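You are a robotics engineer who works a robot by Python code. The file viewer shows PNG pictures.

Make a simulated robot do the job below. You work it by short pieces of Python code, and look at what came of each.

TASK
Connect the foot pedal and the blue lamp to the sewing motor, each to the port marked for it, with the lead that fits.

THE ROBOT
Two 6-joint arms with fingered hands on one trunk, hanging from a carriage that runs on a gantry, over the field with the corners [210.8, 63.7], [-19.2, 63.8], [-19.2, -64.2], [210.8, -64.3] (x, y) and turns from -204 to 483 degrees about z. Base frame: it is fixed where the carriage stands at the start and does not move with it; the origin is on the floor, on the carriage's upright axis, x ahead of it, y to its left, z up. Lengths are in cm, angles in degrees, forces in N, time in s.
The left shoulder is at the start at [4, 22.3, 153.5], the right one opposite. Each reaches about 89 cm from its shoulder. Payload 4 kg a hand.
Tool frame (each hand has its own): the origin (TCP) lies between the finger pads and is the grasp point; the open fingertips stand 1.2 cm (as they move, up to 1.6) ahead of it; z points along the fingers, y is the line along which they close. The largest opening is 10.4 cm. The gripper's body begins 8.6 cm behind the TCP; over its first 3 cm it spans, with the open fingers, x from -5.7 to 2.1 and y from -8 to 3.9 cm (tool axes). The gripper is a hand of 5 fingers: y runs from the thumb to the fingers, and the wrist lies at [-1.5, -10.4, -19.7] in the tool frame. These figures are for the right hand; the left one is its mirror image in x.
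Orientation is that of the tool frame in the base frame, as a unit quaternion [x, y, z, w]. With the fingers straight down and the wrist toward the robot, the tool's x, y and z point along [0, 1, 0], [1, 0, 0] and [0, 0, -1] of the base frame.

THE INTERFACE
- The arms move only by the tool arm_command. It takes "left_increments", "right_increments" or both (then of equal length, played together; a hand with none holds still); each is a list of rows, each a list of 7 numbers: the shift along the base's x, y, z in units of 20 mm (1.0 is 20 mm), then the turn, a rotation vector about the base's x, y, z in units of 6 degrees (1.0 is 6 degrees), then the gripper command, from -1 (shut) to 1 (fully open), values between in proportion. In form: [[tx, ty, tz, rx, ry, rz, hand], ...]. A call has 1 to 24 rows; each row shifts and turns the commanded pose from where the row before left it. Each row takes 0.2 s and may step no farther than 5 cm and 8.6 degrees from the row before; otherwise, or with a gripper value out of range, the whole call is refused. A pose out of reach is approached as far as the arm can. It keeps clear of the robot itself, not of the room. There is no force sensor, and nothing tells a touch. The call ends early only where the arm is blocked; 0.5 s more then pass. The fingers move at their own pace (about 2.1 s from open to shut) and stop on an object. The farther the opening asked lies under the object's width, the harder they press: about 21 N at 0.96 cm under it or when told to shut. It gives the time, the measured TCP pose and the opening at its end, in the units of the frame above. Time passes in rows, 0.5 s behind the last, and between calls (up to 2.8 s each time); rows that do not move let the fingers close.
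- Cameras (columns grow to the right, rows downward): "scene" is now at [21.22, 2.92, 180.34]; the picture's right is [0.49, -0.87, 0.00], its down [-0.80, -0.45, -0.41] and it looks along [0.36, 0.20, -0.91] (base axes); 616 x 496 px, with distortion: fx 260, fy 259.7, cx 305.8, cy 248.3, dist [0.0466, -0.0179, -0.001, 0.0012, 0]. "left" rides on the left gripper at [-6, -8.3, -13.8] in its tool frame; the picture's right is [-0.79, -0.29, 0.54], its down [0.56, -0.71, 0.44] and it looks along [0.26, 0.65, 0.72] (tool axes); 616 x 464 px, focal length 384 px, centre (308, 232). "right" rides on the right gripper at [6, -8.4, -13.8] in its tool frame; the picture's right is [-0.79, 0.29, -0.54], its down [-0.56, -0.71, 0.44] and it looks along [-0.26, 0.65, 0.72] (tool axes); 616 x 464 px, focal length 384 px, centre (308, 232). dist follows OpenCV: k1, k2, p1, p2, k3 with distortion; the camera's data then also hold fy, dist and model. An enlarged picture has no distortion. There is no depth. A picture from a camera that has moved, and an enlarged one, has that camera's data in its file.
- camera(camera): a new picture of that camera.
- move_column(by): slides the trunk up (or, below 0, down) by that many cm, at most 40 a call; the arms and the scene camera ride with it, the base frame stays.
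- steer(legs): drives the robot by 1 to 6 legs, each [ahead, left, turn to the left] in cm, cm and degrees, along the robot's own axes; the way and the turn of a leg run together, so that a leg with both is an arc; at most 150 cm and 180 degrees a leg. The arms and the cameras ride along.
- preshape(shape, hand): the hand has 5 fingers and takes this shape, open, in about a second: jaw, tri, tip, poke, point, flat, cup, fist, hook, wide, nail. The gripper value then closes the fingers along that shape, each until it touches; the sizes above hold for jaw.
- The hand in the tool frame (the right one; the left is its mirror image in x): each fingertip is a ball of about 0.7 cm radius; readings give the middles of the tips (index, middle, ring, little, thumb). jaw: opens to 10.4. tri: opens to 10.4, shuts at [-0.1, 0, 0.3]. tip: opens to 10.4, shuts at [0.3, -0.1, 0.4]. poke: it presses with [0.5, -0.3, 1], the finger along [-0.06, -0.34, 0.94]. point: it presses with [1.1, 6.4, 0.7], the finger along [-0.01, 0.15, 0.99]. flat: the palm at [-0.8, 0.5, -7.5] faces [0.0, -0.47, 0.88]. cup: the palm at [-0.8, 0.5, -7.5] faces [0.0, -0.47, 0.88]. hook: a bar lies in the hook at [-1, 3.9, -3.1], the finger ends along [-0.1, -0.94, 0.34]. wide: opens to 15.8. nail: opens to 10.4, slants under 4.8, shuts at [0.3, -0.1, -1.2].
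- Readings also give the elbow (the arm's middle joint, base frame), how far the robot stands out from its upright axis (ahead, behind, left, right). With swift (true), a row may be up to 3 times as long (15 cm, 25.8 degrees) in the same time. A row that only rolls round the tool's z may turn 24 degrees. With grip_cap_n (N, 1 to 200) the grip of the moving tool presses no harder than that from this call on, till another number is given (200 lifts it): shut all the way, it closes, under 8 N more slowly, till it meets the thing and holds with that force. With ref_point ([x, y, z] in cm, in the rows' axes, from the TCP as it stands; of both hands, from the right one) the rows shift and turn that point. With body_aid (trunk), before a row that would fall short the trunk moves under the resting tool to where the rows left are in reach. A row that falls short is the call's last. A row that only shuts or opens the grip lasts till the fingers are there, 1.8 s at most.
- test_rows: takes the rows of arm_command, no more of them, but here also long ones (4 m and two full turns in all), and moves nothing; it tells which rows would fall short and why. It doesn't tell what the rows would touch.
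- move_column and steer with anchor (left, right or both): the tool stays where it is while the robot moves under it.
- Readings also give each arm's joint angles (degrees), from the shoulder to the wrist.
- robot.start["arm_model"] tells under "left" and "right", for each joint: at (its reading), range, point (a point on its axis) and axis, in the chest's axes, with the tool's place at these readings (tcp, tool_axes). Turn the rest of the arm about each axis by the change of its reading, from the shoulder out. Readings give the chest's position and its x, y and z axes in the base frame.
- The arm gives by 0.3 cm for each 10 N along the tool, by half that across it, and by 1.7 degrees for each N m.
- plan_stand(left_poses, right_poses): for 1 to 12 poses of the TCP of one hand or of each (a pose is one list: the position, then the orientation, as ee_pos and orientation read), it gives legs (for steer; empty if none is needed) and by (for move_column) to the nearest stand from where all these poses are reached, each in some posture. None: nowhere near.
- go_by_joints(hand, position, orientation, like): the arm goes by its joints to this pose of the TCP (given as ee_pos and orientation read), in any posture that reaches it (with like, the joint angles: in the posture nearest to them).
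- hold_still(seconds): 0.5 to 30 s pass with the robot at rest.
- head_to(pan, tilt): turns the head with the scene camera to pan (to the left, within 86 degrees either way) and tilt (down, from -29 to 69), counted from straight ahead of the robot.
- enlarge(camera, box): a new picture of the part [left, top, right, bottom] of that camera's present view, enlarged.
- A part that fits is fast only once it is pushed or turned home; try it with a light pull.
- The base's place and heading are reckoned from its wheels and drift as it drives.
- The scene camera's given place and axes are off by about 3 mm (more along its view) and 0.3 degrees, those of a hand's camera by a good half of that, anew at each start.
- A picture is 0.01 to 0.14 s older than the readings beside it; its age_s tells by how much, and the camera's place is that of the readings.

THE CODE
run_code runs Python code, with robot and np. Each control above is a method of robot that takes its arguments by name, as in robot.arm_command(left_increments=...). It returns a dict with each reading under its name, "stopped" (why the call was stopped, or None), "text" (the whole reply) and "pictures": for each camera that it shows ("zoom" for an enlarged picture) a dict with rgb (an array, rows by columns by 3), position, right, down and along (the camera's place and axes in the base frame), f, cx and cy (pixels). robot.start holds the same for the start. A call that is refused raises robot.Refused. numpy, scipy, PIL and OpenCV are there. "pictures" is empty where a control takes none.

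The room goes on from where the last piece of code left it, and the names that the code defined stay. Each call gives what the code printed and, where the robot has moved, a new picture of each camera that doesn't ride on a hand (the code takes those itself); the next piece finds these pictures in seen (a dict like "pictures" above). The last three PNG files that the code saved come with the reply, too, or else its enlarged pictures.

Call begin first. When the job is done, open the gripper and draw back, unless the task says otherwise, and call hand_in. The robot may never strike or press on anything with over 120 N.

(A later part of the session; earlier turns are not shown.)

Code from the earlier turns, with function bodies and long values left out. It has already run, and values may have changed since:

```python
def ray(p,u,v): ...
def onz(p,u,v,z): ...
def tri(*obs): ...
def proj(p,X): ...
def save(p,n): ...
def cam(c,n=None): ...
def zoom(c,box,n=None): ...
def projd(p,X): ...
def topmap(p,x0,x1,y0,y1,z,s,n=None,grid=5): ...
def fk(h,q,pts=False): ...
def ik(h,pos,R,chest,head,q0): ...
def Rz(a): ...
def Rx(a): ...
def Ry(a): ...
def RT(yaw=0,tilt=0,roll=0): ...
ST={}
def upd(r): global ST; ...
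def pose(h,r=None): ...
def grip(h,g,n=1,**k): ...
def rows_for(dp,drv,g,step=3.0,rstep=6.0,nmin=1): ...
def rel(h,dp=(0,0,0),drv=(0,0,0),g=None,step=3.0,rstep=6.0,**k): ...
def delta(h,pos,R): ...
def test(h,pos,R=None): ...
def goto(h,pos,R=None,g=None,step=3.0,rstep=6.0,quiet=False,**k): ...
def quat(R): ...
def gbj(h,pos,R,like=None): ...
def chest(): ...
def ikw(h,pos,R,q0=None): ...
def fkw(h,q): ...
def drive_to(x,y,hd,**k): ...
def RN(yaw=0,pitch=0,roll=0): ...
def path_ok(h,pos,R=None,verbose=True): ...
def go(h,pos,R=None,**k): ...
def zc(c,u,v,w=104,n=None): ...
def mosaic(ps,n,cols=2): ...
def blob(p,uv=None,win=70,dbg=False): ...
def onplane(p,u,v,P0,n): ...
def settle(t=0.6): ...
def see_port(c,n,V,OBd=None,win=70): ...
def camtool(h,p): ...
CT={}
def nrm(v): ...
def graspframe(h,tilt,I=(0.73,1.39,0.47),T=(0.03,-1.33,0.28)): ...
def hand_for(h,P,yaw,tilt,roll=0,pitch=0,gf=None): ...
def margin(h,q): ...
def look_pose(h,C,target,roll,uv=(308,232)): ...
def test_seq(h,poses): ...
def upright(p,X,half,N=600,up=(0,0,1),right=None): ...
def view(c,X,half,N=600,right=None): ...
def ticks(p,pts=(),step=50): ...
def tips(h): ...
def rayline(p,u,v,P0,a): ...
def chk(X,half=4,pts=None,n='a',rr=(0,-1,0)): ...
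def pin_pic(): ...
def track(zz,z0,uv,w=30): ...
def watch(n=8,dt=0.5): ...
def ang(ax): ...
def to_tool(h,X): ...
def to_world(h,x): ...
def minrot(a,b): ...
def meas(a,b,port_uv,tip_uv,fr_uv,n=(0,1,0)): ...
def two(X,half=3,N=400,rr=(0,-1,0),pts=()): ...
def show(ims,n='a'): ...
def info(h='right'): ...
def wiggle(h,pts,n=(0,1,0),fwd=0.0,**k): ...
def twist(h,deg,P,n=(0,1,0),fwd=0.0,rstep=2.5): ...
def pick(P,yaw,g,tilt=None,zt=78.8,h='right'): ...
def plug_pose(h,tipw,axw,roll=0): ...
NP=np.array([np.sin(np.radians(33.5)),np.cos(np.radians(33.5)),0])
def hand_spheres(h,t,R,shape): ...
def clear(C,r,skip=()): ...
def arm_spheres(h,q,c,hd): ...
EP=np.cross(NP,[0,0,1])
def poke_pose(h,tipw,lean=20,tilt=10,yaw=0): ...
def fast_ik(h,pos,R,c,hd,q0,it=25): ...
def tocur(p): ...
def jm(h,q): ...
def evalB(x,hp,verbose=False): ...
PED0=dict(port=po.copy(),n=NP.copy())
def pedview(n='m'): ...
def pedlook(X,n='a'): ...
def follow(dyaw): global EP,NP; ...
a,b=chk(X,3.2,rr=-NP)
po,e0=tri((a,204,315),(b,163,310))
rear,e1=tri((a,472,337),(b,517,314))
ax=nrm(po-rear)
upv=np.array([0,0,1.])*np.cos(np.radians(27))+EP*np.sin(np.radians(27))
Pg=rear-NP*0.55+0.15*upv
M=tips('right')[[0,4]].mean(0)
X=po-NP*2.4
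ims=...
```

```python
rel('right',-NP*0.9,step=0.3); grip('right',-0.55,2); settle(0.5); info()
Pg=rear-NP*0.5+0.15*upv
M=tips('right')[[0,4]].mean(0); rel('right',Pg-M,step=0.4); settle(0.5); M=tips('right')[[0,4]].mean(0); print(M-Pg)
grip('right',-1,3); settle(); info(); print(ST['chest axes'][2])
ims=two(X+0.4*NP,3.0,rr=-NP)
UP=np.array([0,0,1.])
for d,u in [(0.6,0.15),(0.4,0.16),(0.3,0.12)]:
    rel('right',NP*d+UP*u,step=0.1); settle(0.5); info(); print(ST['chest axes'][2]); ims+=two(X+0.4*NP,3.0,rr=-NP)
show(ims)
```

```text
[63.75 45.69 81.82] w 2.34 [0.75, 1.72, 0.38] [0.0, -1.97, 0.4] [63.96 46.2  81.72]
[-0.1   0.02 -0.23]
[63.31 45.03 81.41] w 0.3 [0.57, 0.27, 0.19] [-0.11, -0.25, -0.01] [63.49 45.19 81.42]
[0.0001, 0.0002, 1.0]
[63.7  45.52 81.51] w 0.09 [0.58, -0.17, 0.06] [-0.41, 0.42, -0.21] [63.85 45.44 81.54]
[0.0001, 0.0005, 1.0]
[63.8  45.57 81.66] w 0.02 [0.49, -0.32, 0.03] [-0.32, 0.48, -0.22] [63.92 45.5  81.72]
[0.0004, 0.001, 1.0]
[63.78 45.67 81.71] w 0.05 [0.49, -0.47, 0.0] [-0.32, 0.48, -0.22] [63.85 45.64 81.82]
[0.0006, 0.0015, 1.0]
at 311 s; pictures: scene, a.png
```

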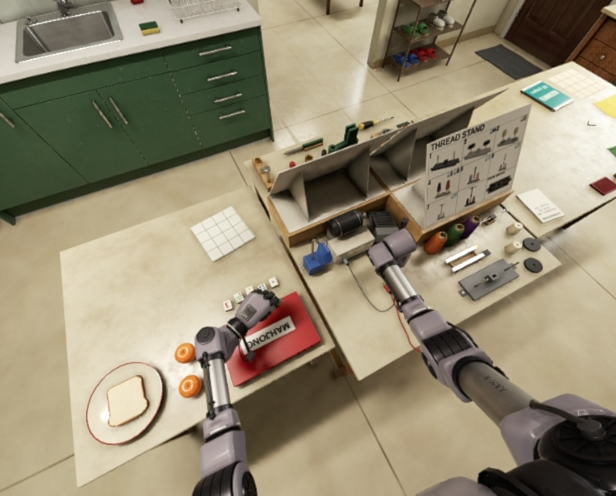

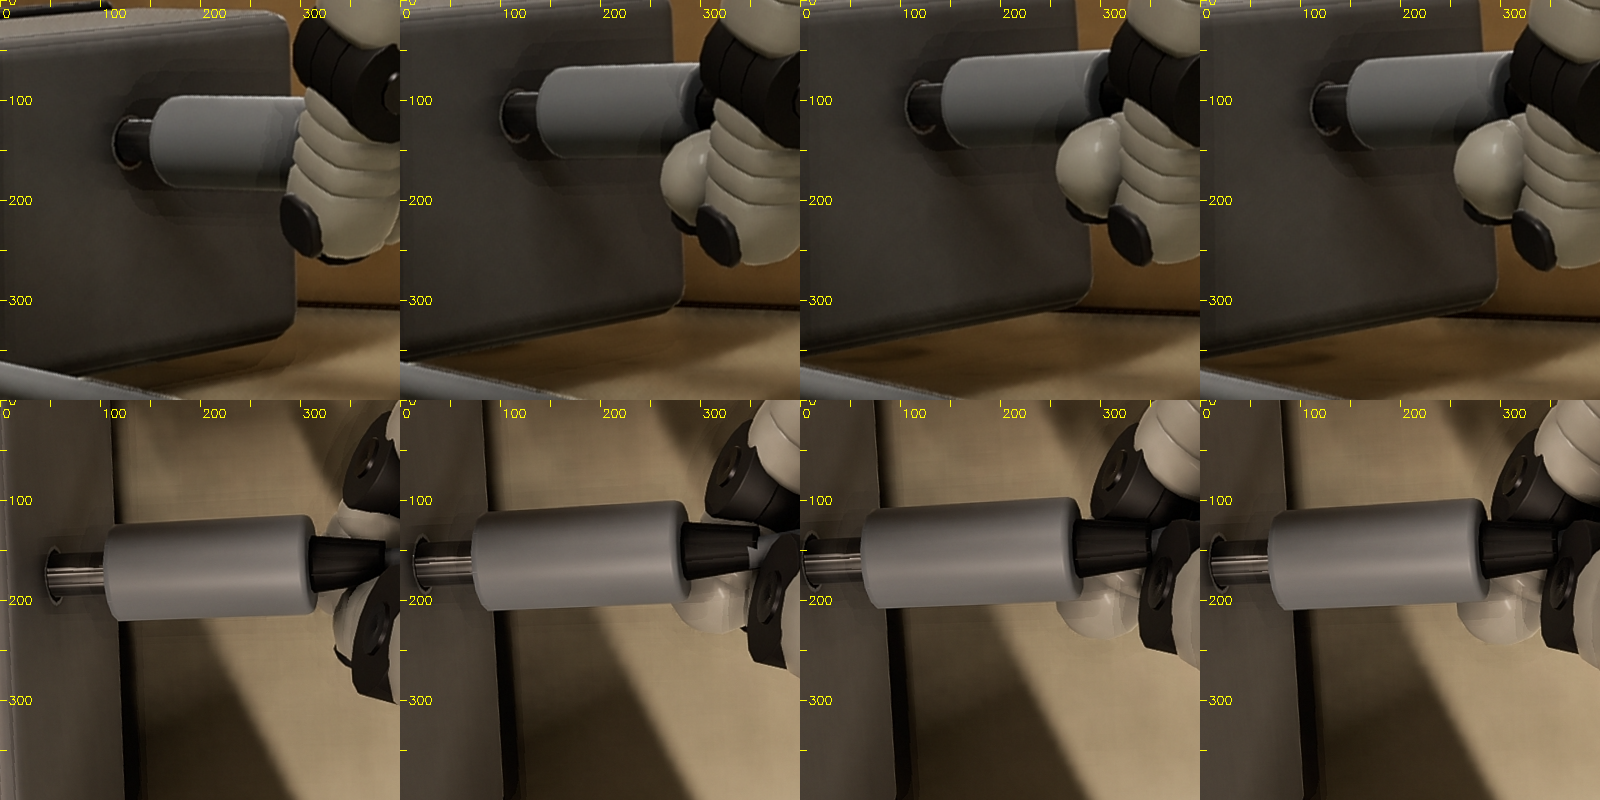

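```python
rel('right',-NP*0.7-UP*0.5,step=0.15); rel('right',-UP*0.9,step=0.15); settle(0.5); info(); print(ST['chest axes'][2])
ims=two(X+0.4*NP,3.0,rr=-NP)
grip('right',-0.5,2); settle(0.5); rel('right',upv*1.2,step=0.3); settle(); info()
a,b=chk(X,3.2,rr=-NP,n='b'); show(ims)
```

```text
[63.7  45.61 80.41] w 0.05 [0.49, -0.47, 0.0] [-0.32, 0.48, -0.22] [63.77 45.58 80.52]
[0.0002, 0.0005, 1.0]
[64.12 45.47 81.6 ] w 2.55 [0.7, 1.85, 0.4] [-0.07, -2.14, 0.41] [64.27 45.97 81.48]
at 318 s; pictures: scene, b.png, a.png
```

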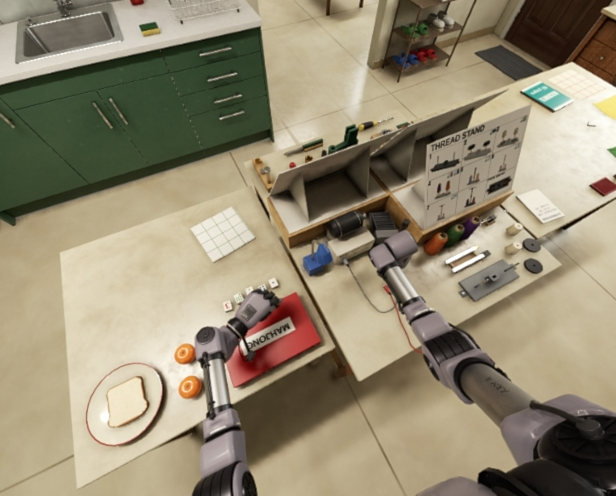

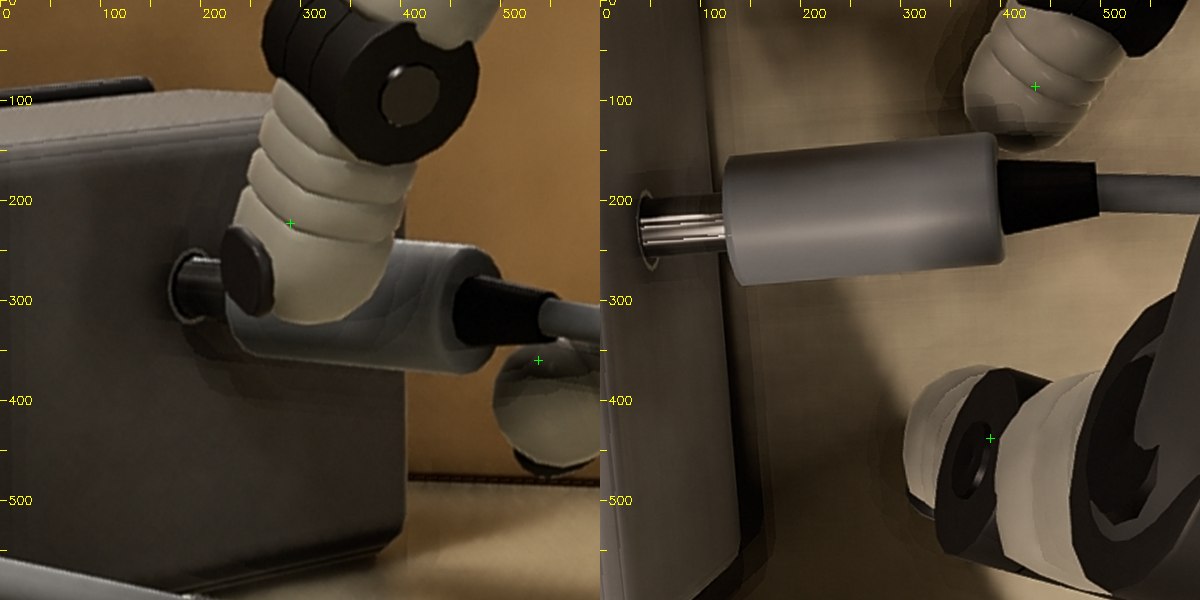

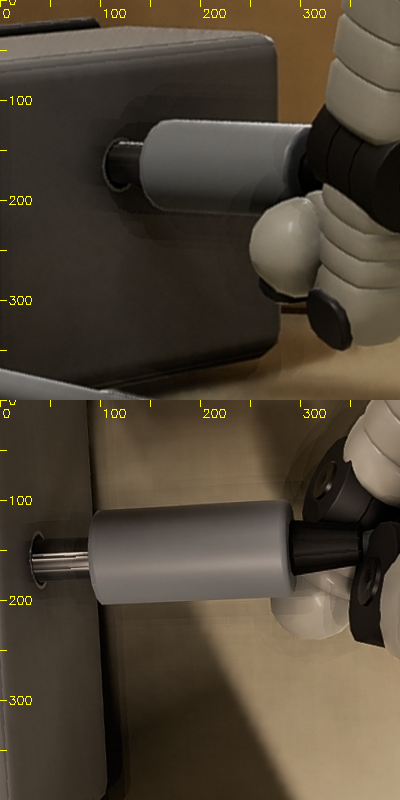

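```python
I,e=tri((a,550,410),(b,426,87)); Th,e2=tri((a,322,258),(b,368,431)); T=tips('right')
print('index',to_tool('right',I),ST['right_fingertips'][0],e,'thumb',to_tool('right',Th),ST['right_fingertips'][4],e2,'mid diff',(I+Th)/2-T[[0,4]].mean(0))
rel('right',EP*0.9+NP*0.5-UP*0.2,step=0.3); follow(4); settle(); info()
X=tips('right')[[0,4]].mean(0)+NP*1.3; X[2]=81.5
pedlook(X,'b'); a,b=chk(X,3.2,rr=-NP)
```

```text
index [0.57 2.21 0.83] [0.7, 1.85, 0.4] [0.11 0.11] thumb [-0.07 -1.82  0.65] [-0.07, -2.14, 0.41] [0.25 0.25] mid diff [ 0.15 -0.02 -0.46]
[65.18 45.48 81.46] w 2.55 [0.7, 1.85, 0.4] [-0.07, -2.14, 0.41] [65.29 45.99 81.34]
at 321 s; pictures: scene, b.png, a.png
```

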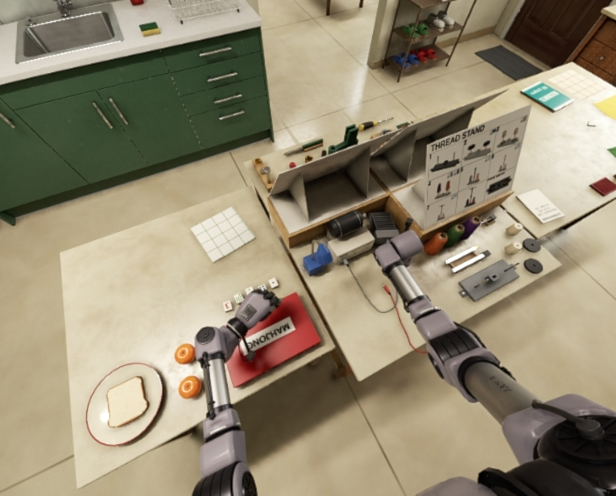

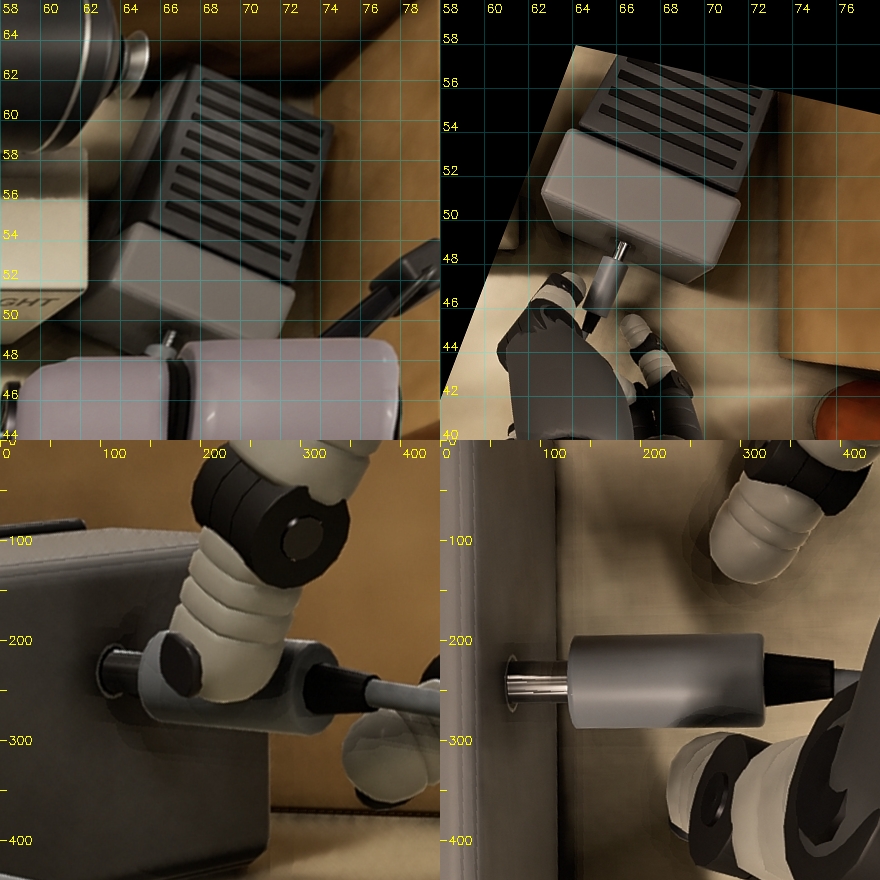

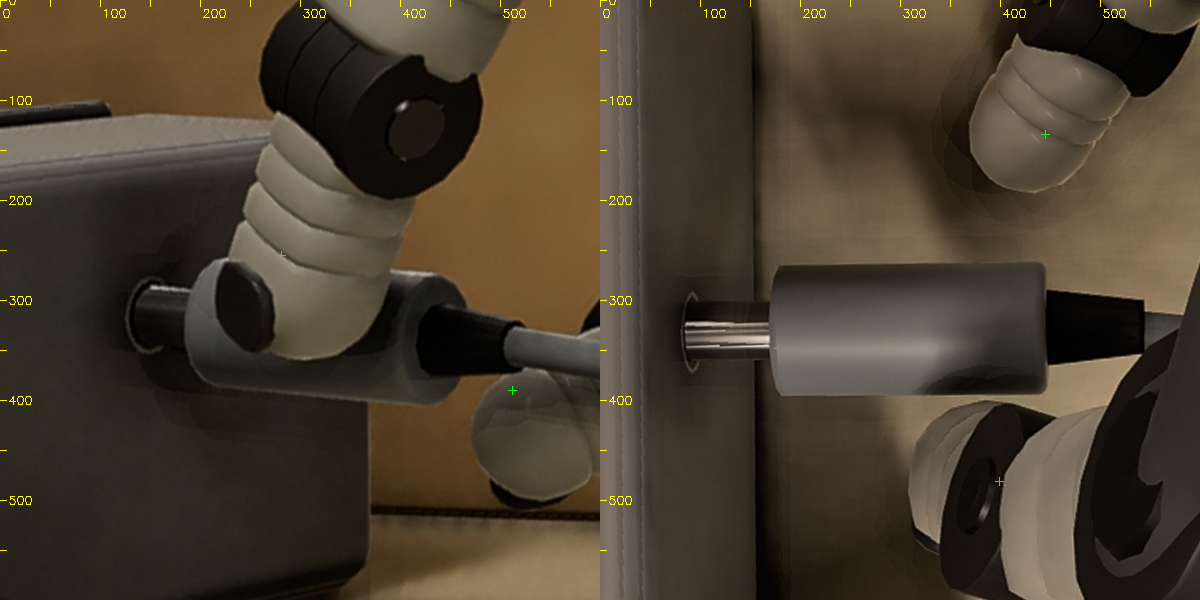

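```python
I,_=tri((a,533,438),(b,433,129)); Th,_=tri((a,312,294),(b,373,466)); Mr=(I+Th)/2
po,_=tri((a,149,315),(b,92,333)); rear,_=tri((a,438,340),(b,445,328)); ax=nrm(po-rear)
print(Mr-tips('right')[[0,4]].mean(0),po,rear,ang(ax),ang(NP),'pedal port moved',po-PED0['port'])
Pg=rear+ax*0.85; d=Pg-Mr; print(d); m0=tips('right')[[0,4]].mean(0)
rel('right',d,step=0.3); settle(0.5); print(tips('right')[[0,4]].mean(0)-m0-d)
grip('right',-1,3); settle(); info(); print(ST['chest axes'][2])
X=po-NP*1.8; ims=two(X,3.0,rr=-NP)
for d,u in [(0.6,0.2),(0.3,0.12),(0.25,0.1)]:
    rel('right',NP*d+UP*u,step=0.12); settle(0.5); info(); print(ST['chest axes'][2]); ims+=two(X,3.0,rr=-NP)
show(ims)
```

```text
[ 0.22 -0.03 -0.47] [66.45 49.24 81.27] [64.96 45.7  81.23] (np.float64(-22.87663176732274), np.float64(0.5967665197997745)) (np.float64(-23.499999999999996), np.float64(0.0)) pedal port moved [ 2.16  2.19 -0.36]
[-0.23  0.53  0.37]
[-0.04 -0.09 -0.06]
[64.93 45.89 81.75] w 0.52 [0.63, 0.89, 0.38] [-0.02, -1.16, 0.33] [65.04 46.35 81.66]
[-0.0003, -0.0001, 1.0]
[65.14 46.02 81.92] w 0.53 [0.63, 0.89, 0.38] [-0.19, -1.27, 0.28] [65.15 46.45 81.84]
[0.0002, 0.001, 1.0]
[65.14 46.07 81.88] w 0.5 [0.6, 0.93, 0.53] [-0.19, -1.27, 0.28] [65.15 46.53 81.72]
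[0.0005, 0.0018, 1.0]
[65.2  46.41 81.9 ] w 0.49 [0.6, 0.93, 0.53] [-0.07, -1.26, 0.33] [65.26 46.91 81.74]
[0.0005, 0.0015, 1.0]
at 329 s; pictures: scene, a.png
```

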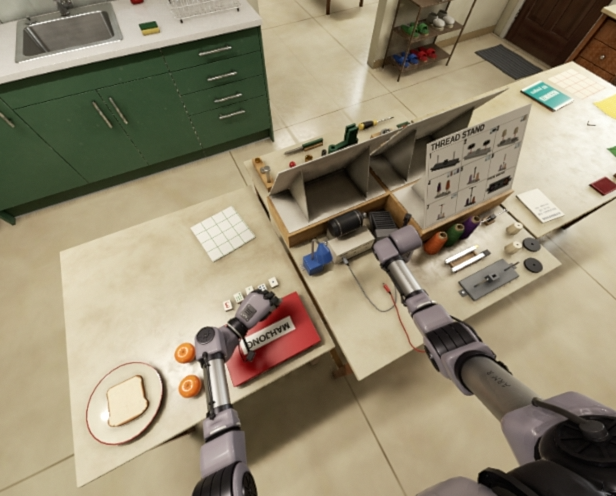

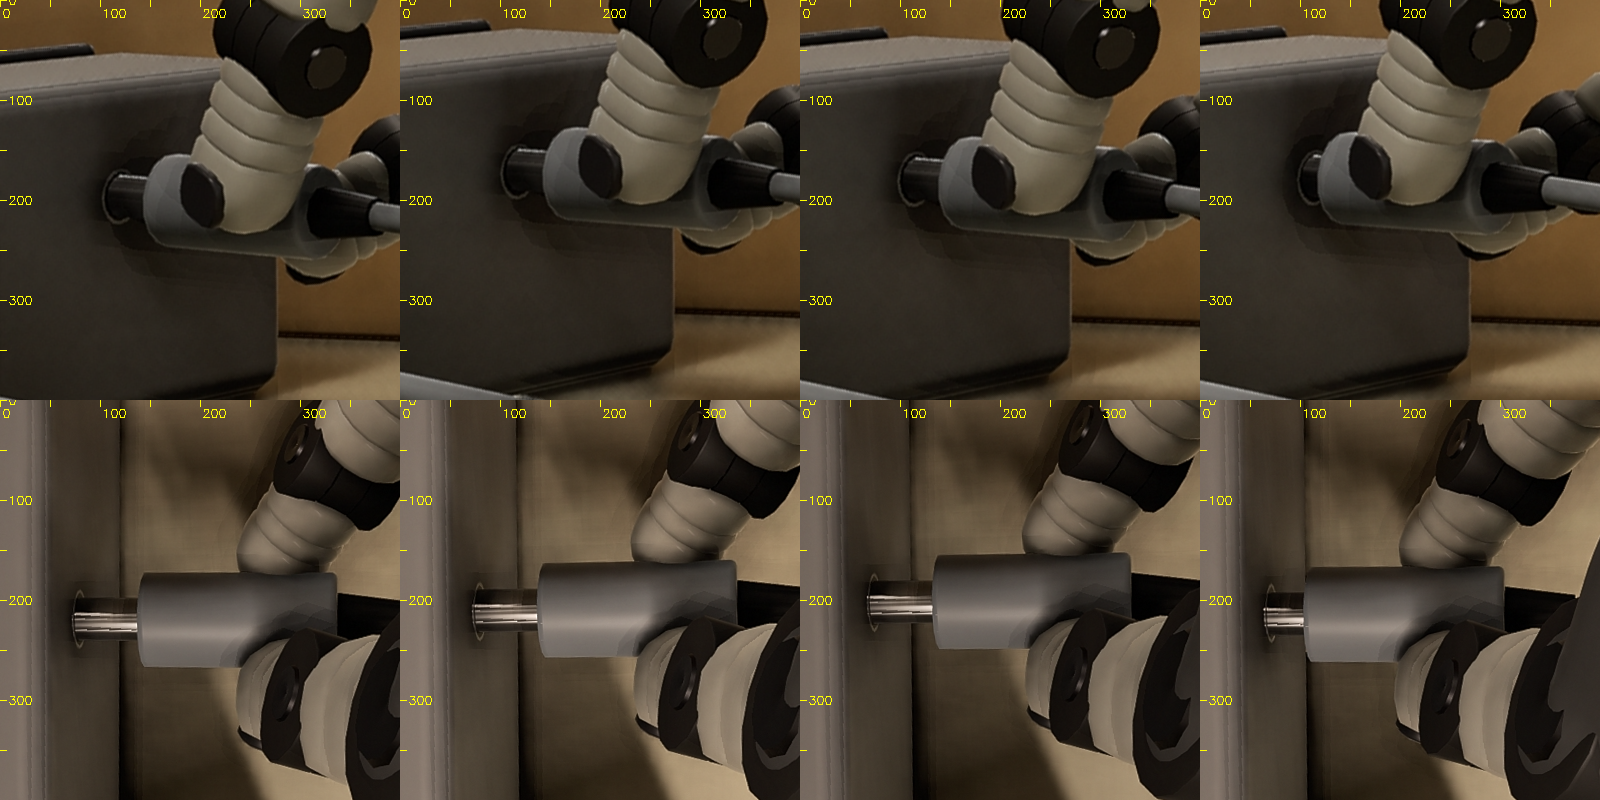

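```python
X=po-NP*1.1+UP*0.2; ims=[]
for d,u in [(0.3,0),(0.25,0),(0.2,0),(0.2,0)]:
    rel('right',NP*d+UP*u,step=0.12); settle(0.5); info(); print(ST['chest axes'][2]); ims+=two(X,2.2,rr=-NP)
show(ims)
```

```text
[65.43 46.64 81.91] w 0.49 [0.6, 0.93, 0.53] [-0.07, -1.26, 0.33] [65.49 47.14 81.75]
[0.0004, 0.0017, 1.0]
[65.48 46.95 81.87] w 0.49 [0.6, 0.93, 0.53] [-0.07, -1.26, 0.33] [65.54 47.46 81.72]
[0.0004, 0.0016, 1.0]
[65.48 46.99 81.91] w 0.49 [0.6, 0.93, 0.53] [-0.07, -1.26, 0.33] [65.54 47.49 81.75]
[0.0005, 0.0018, 1.0]
[65.5  47.   81.92] w 0.49 [0.6, 0.93, 0.53] [-0.01, -1.24, 0.22] [65.59 47.48 81.81]
[0.0006, 0.002, 1.0]
at 335 s; pictures: scene, a.png
```

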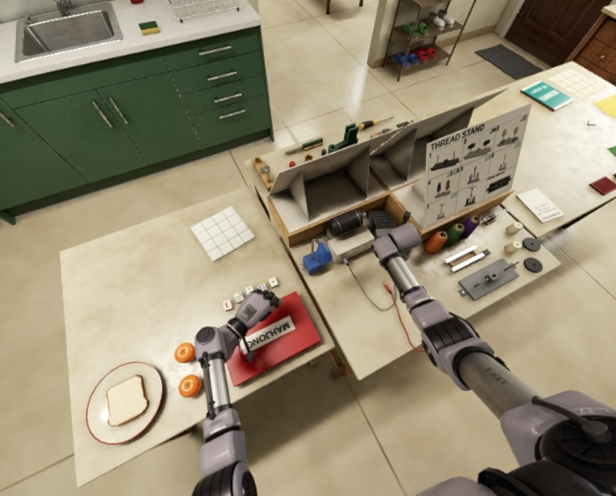

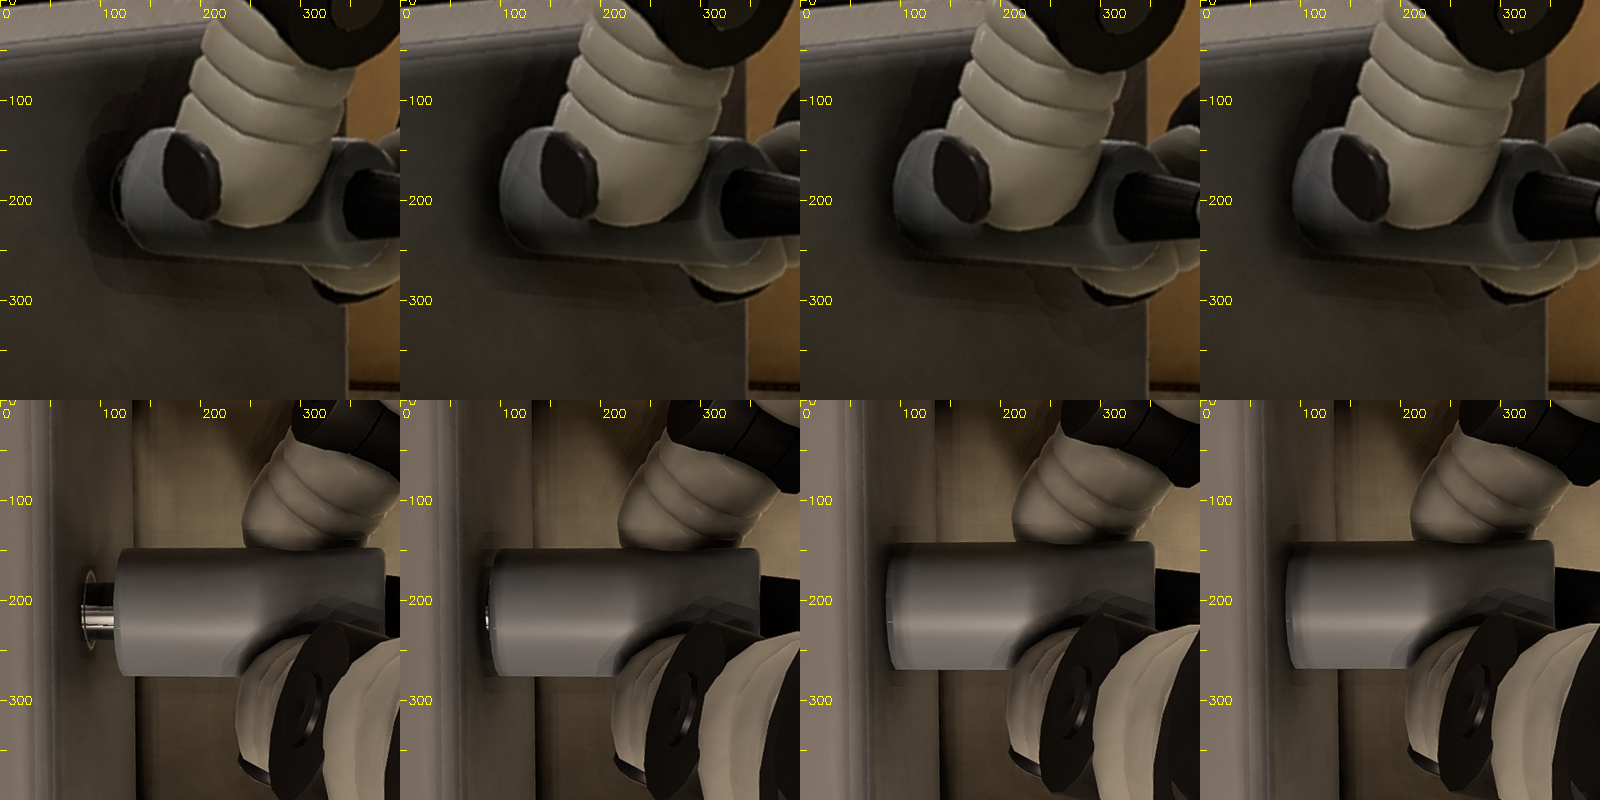

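```python
rel('right',-NP*1.0-UP*0.55,step=0.2); settle(0.5); info(); print(ST['chest axes'][2]); ims=two(po-NP*1.1,2.2,rr=-NP)
M=tips('right')[[0,4]].mean(0)
rel('right',-NP*2.4-EP*0.5,(0,0,-2),step=0.15,ref_point=[float(v) for v in M-pose('right')[0]]); NP=Rz(-2)@NP; EP=np.cross(NP,UP); settle(0.5); info(); print(ST['chest axes'][2])
X=tips('right')[[0,4]].mean(0)+NP*0.9-UP*0.4; ims+=two(X,2.2,rr=-NP); show(ims)
pedlook(X,'b')
```

```text
[65.47 46.84 81.8 ] w 0.49 [0.6, 0.93, 0.53] [0.13, -1.17, 0.31] [65.63 47.37 81.67]
[-0.0001, 0.0002, 1.0]
[64.06 45.17 81.84] w 0.51 [0.6, 0.93, 0.53] [0.11, -1.33, 0.34] [64.18 45.74 81.74]
[-0.0003, -0.0005, 1.0]
at 341 s; pictures: scene, a.png, b.png
```

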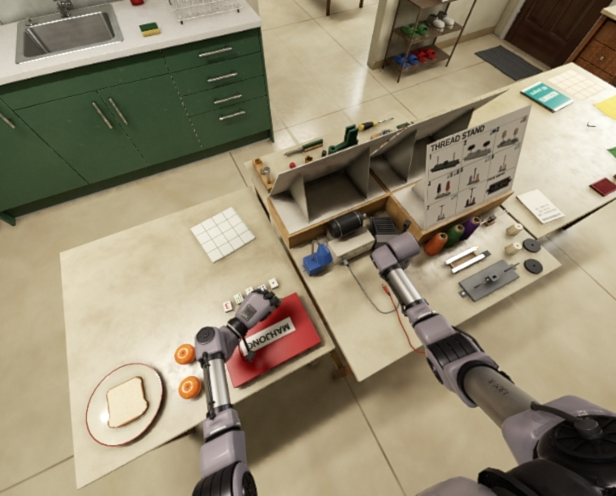

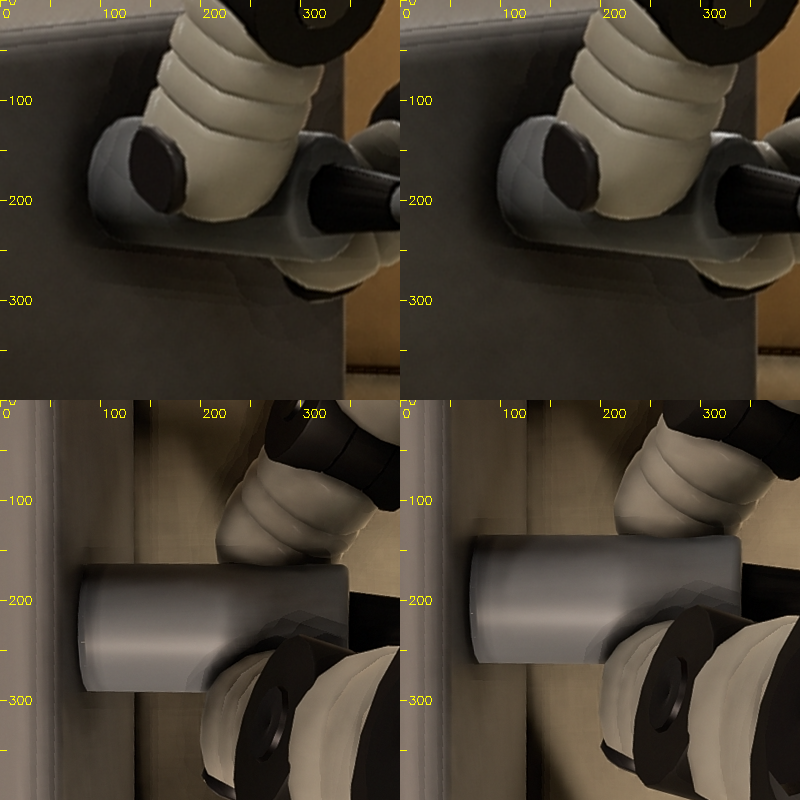

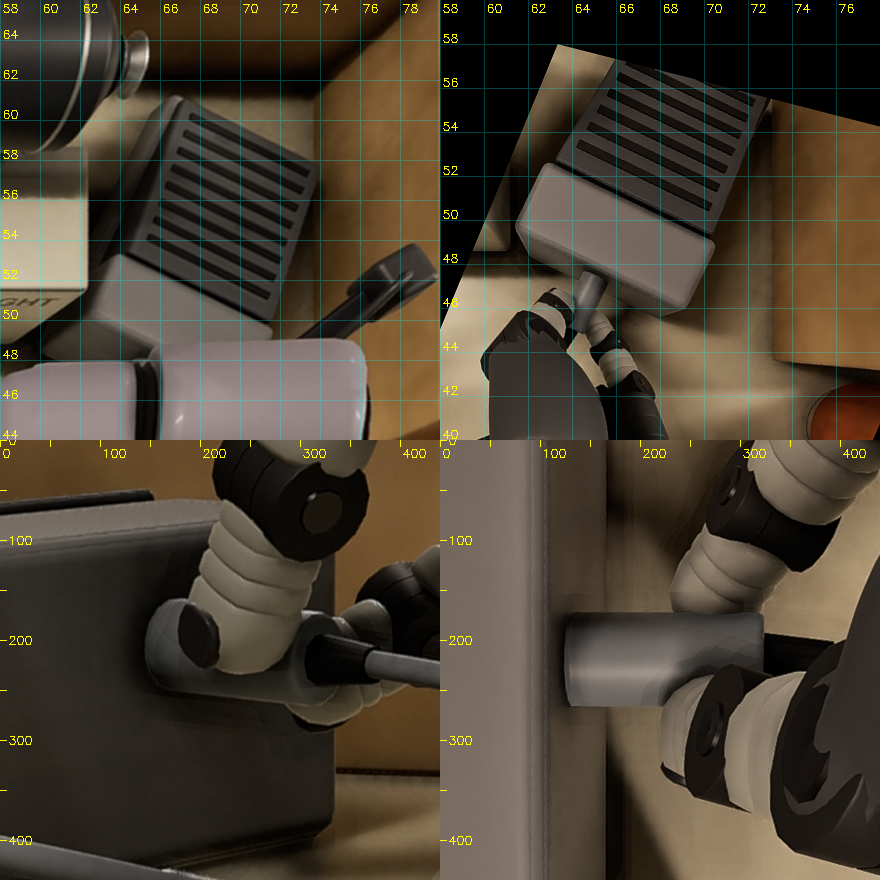

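```python
rel('right',NP*0.25-UP*0.1,step=0.2); grip('right',-0.5,2); settle(0.5)
upv=UP*np.cos(np.radians(27))+EP*np.sin(np.radians(27))
rel('right',upv*2.5-NP*0.5,step=0.8); rel('right',UP*4-NP*2,step=1.5); settle()
ims=two(X,2.2,rr=-NP); show(ims,'b')
go('right',(60,37,93),RN(-30,-10)); go('right',(62,38,93),RN(-10,-22)); settle(); V=cam('right','a')
topmap(V,40,72,8,52,78.7,20,'m')
```

```text
right at [59.99 37.16 92.96] err [ 0.01 -0.16  0.04] [-0.    0.07  0.02] q [-7.2, 33.7, 0.0, 105.7, 17.0, -74.3, 38.7]
right at [62.03 38.02 93.12] err [-0.03 -0.02 -0.12] [-0.01 -0.01  0.17] q [3.9, 36.7, 0.0, 94.8, 33.9, -83.0, 11.5]
at 353 s; pictures: scene, b.png, a.png, m.png
```

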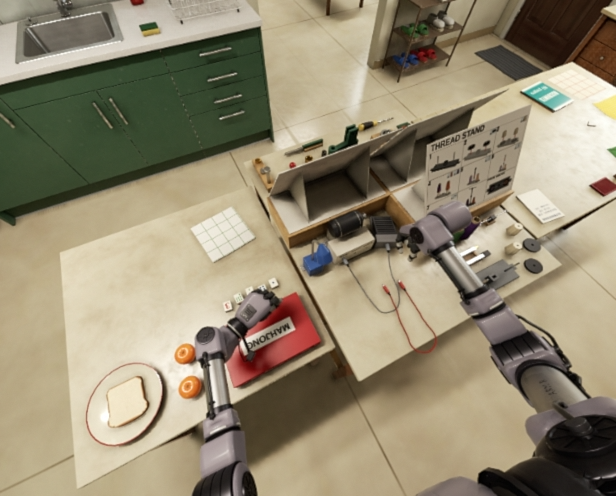

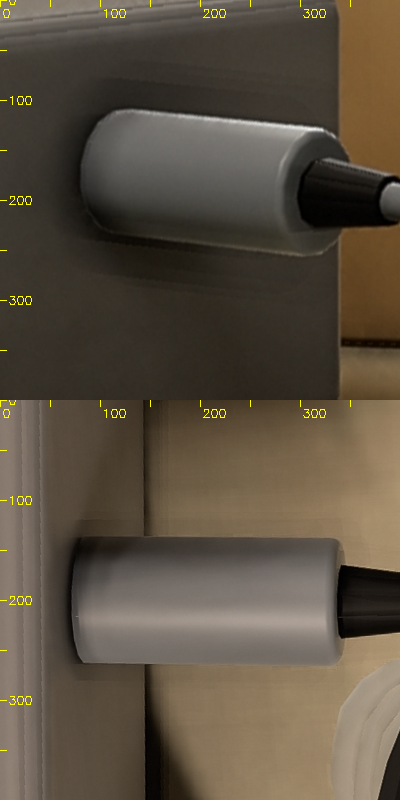

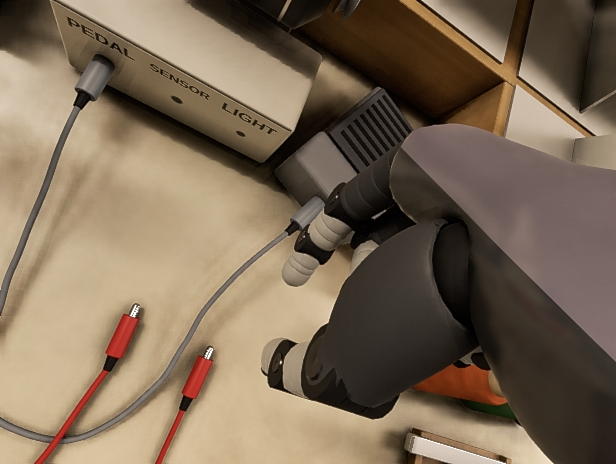

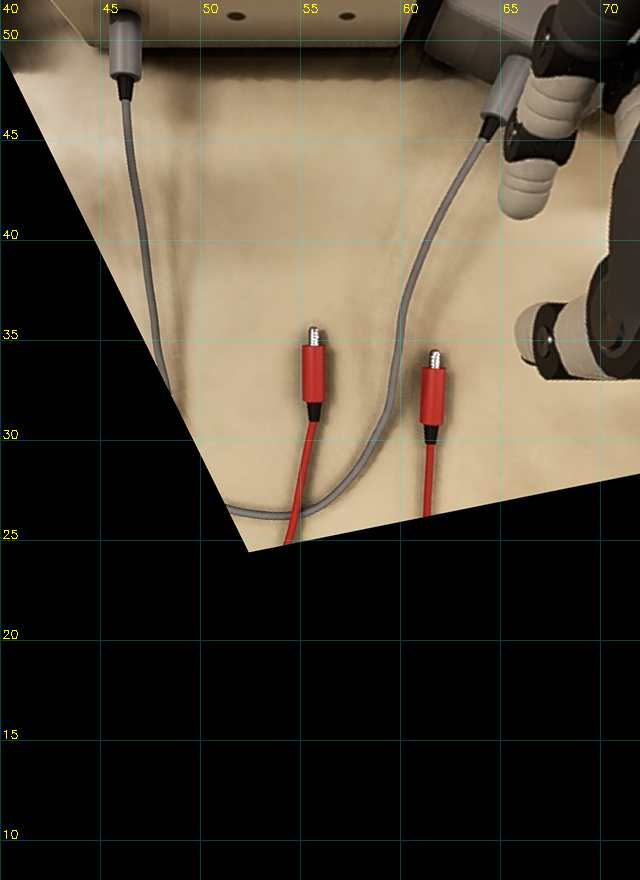

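```python
lport=np.array([36.1,49.6,81.55])
for tl_ in (33,40,45):
  for roll in (-15,-8,0):
    t,R=hand_for('right',lport-[0,1.7,-0.3],0,tl_,roll); C,r_=hand_spheres('right',t,R,'tip')
    print(tl_,roll,clear(C,r_),'cam',t+R@CT['right'][0],'wrist',C[15])
    if roll==-8:
      for cc in [(0,-7,140.5),(-3,-3,140.5)]:
        for hd_ in (88.5,80):
          print('     ',cc,hd_,fast_ik('right',t,R,np.array(cc),hd_,[15,-5,0,60,-40,-50,130])[0].round(0),fast_ik('right',*hand_for('right',(55.6,33,79),0,tl_),np.array(cc),hd_,[15,-5,0,60,-40,-50,130])[0].round(0))
```

```text
33 -15 {'stem': 0.4, 'lampbase': 1.0, 'shade': 3.0} cam [24.66 46.8  95.12] wrist [20.31 38.01 94.81]
33 -8 {'stem': 0.6, 'lampbase': 1.0, 'shade': 2.3} cam [26.36 46.8  96.41] wrist [22.   38.01 96.64]
      (0, -7, 140.5) 88.5 [ 17.  -5.   0.  46. -64. -59. 148.] [ -6.  19.   0.  67. -30. -47. 138.]
      (0, -7, 140.5) 80 [ 24. -10.   0.  33. -74. -55. 152.] [  4.  12.   0.  60. -36. -44. 130.]
      (-3, -3, 140.5) 88.5 [  9.  -2.   0.  57. -60. -59. 144.] [-12.  24.   0.  69. -26. -45. 140.]
      (-3, -3, 140.5) 80 [ 15.  -8.   0.  48. -69. -54. 145.] [ -1.  17.   0.  64. -31. -42. 130.]
33 0 {'stem': 0.8, 'lampbase': 1.0, 'shade': 1.9} cam [28.48 46.8  97.63] wrist [24.2  38.01 98.46]
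40 -15 {'stem': 0.5, 'lampbase': 1.1, 'table': 2.9} cam [24.72 44.84 94.86] wrist [20.66 36.01 93.49]
40 -8 {'stem': 0.7, 'lampbase': 1.1, 'table': 2.9} cam [26.39 44.84 96.15] wrist [22.19 36.01 95.29]
      (0, -7, 140.5) 88.5 [ 14.  -4.   0.  47. -70. -54. 157.] [ -8.  20.   0.  65. -36. -40. 150.]
      (0, -7, 140.5) 80 [ 21.  -9.   0.  36. -79. -50. 161.] [  1.  13.   0.  59. -41. -36. 141.]
      (-3, -3, 140.5) 88.5 [  6.  -1.   0.  57. -65. -53. 153.] [-14.  24.   0.  67. -34. -37. 153.]
      (-3, -3, 140.5) 80 [ 12.  -7.   0.  49. -74. -49. 154.] [ -4.  18.   0.  62. -37. -34. 142.]
40 0 {'stem': 1.0, 'lampbase': 1.1, 'table': 3.0} cam [28.48 44.84 97.37] wrist [24.2  36.01 97.09]
45 -15 {'stem': 0.7, 'lampbase': 1.2, 'table': 2.3} cam [24.81 43.48 94.54] wrist [20.95 34.7  92.41]
45 -8 {'stem': 0.9, 'lampbase': 1.2, 'table': 2.3} cam [26.44 43.48 95.82] wrist [22.35 34.7  94.18]
      (0, -7, 140.5) 88.5 [ 12.  -3.   0.  47. -74. -50. 165.] [ -9.  20.   0.  63. -44. -34. 161.]
      (0, -7, 140.5) 80 [ 19.  -8.   0.  36. -85. -47. 169.] [  0.  14.   0.  57. -48. -31. 152.]
      (-3, -3, 140.5) 88.5 [  5.  -0.   0.  57. -70. -49. 161.] [-15.  25.   0.  64. -43. -31. 166.]
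      (-3, -3, 140.5) 80 [ 11.  -6.   0.  48. -79. -45. 162.] [ -5.  18.   0.  59. -45. -28. 154.]
45 0 {'stem': 1.1, 'lampbase': 1.2, 'table': 2.3} cam [28.48 43.48 97.03] wrist [24.2  34.7  95.98]
at 353 s; pictures: none, as the robot has not moved
```

```python
TILT=38
rel('right',(2,-1,2)); drive_to(-1,-6,86)
print(pose('right')[0],pose('left')[0],cam('left')['position'])
t,R=hand_for('right',(55.6,32,86),0,TILT); go('right',t,R)
t,R=hand_for('right',(55.6,32.4,82),0,TILT); go('right',t,R,step=1.5); settle()
VL=cam('left','b'); print(projd(VL,np.array([55.6,33.5,78.7])),projd(VL,lport))
```

```text
(array([ -0.94,  -6.07, 140.53]), 86.08950300395131) [-0.68, -6.1, 86.0]
[52.06 32.09 95.13] [ 7.45 42.83 85.75] [-4.76 31.02 88.55]
right at [55.59 31.57 85.95] err [-0.14 -0.08  0.11] [-0.08  0.12  0.02] q [-12.8, 23.8, 0.0, 84.8, -24.1, -52.7, 136.3]
right at [55.23 31.95 82.23] err [ 0.22 -0.06 -0.17] [-0.32 -0.28 -0.21] q [-9.6, 21.0, 0.0, 74.8, -28.9, -45.9, 139.4]
[548.74 106.67] [410.42 220.53]
at 361 s; pictures: scene, b.png
```

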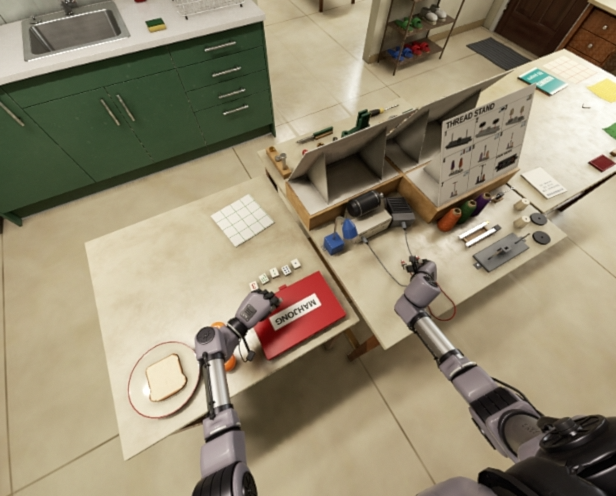

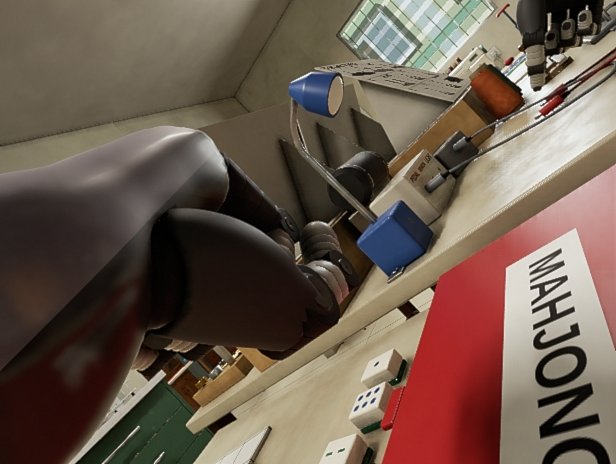

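```python
grip('right',-0.58,2); settle(0.5); info()
a,b=chk(np.array([55.6,33.3,79.6]),4.2)
```

```text
[55.35 31.94 82.19] w 2.04 [0.72, 1.67, 0.39] [0.01, -1.91, 0.28] [55.35 32.45 82.17]
at 362 s; pictures: scene, a.png
```

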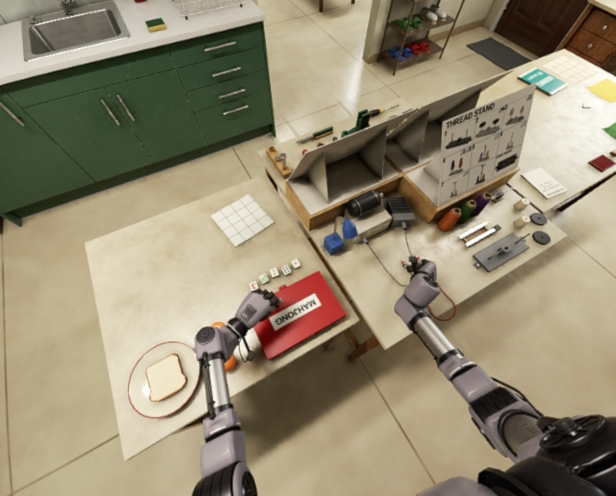

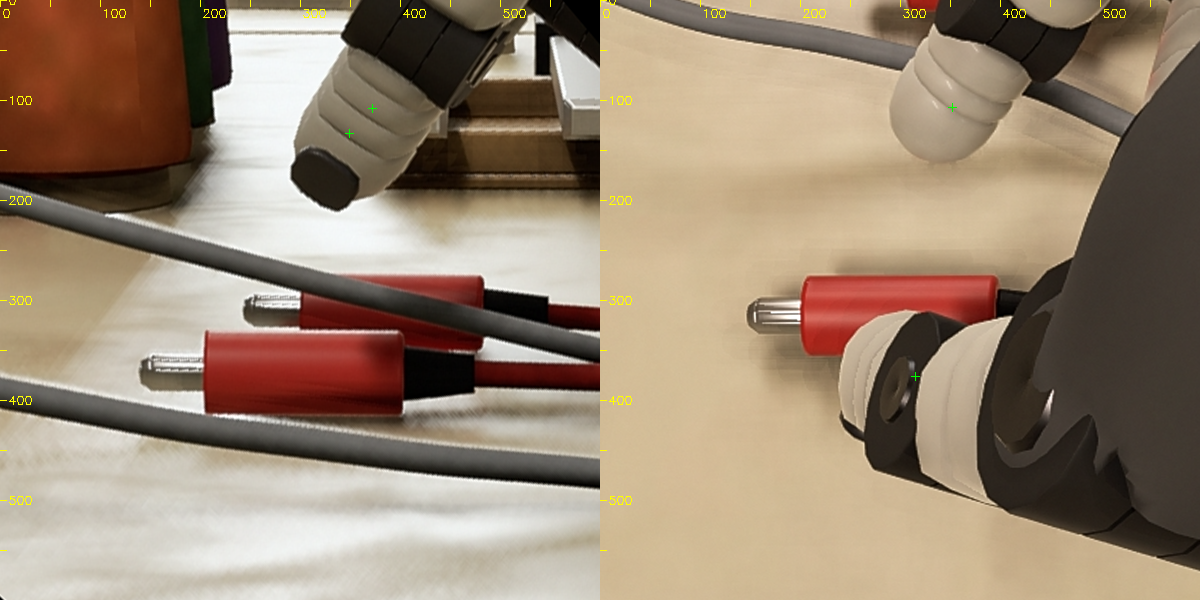

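```python
tip,e1=tri((a,139,371),(b,147,315)); fr,e2=tri((a,204,372),(b,203,316)); rear,_=tri((a,403,374),(b,397,314)); ax=nrm(tip-rear); print(tip,fr,rear,e1,ang(ax))
P=fr-ax*1.85; yaw=ang(ax)[0]
t,R=hand_for('right',np.r_[P[:2],80.5],yaw,TILT); go('right',t,R,step=1)
M=tips('right')[[0,4]].mean(0); rel('right',np.r_[(P-M)[:2],78.75-M[2]],step=0.4); settle(0.5); info(); print(ST['chest axes'][2])
X=P+ax*0.8+UP*0.3; ims=two(X,3,450)
grip('right',-0.95,3); settle(0.5); info(); ims+=two(X,3,450)
rel('right',(0,0,1.0),step=0.3); settle(1.5); info(); ims+=two(X+UP*0.6,3,450); show(ims)
```

```text
[55.78 35.69 78.58] [55.77 34.8  78.58] [55.83 31.95 78.53] [0.11 0.11] (np.float64(0.7544909197318207), np.float64(0.7493502767991899))
right at [55.62 32.47 80.5 ] err [ 0.03 -0.04  0.06] [ 0.38 -0.08  0.18] q [-7.2, 20.2, 0.0, 69.3, -30.9, -42.8, 140.1]
[55.84 32.43 79.03] w 2.06 [0.72, 1.67, 0.39] [0.04, -1.87, 0.28] [55.85 32.95 79.01]
[-0.0001, 0.0, 1.0]
[55.92 32.54 78.99] w 0.56 [0.53, 0.72, 0.44] [0.16, -1.35, 0.3] [55.72 33.1  78.94]
[55.78 32.4  79.92] w 0.33 [0.59, 0.77, 0.44] [0.06, -0.86, 0.32] [55.84 32.89 79.82]
at 369 s; pictures: scene, a.png
```

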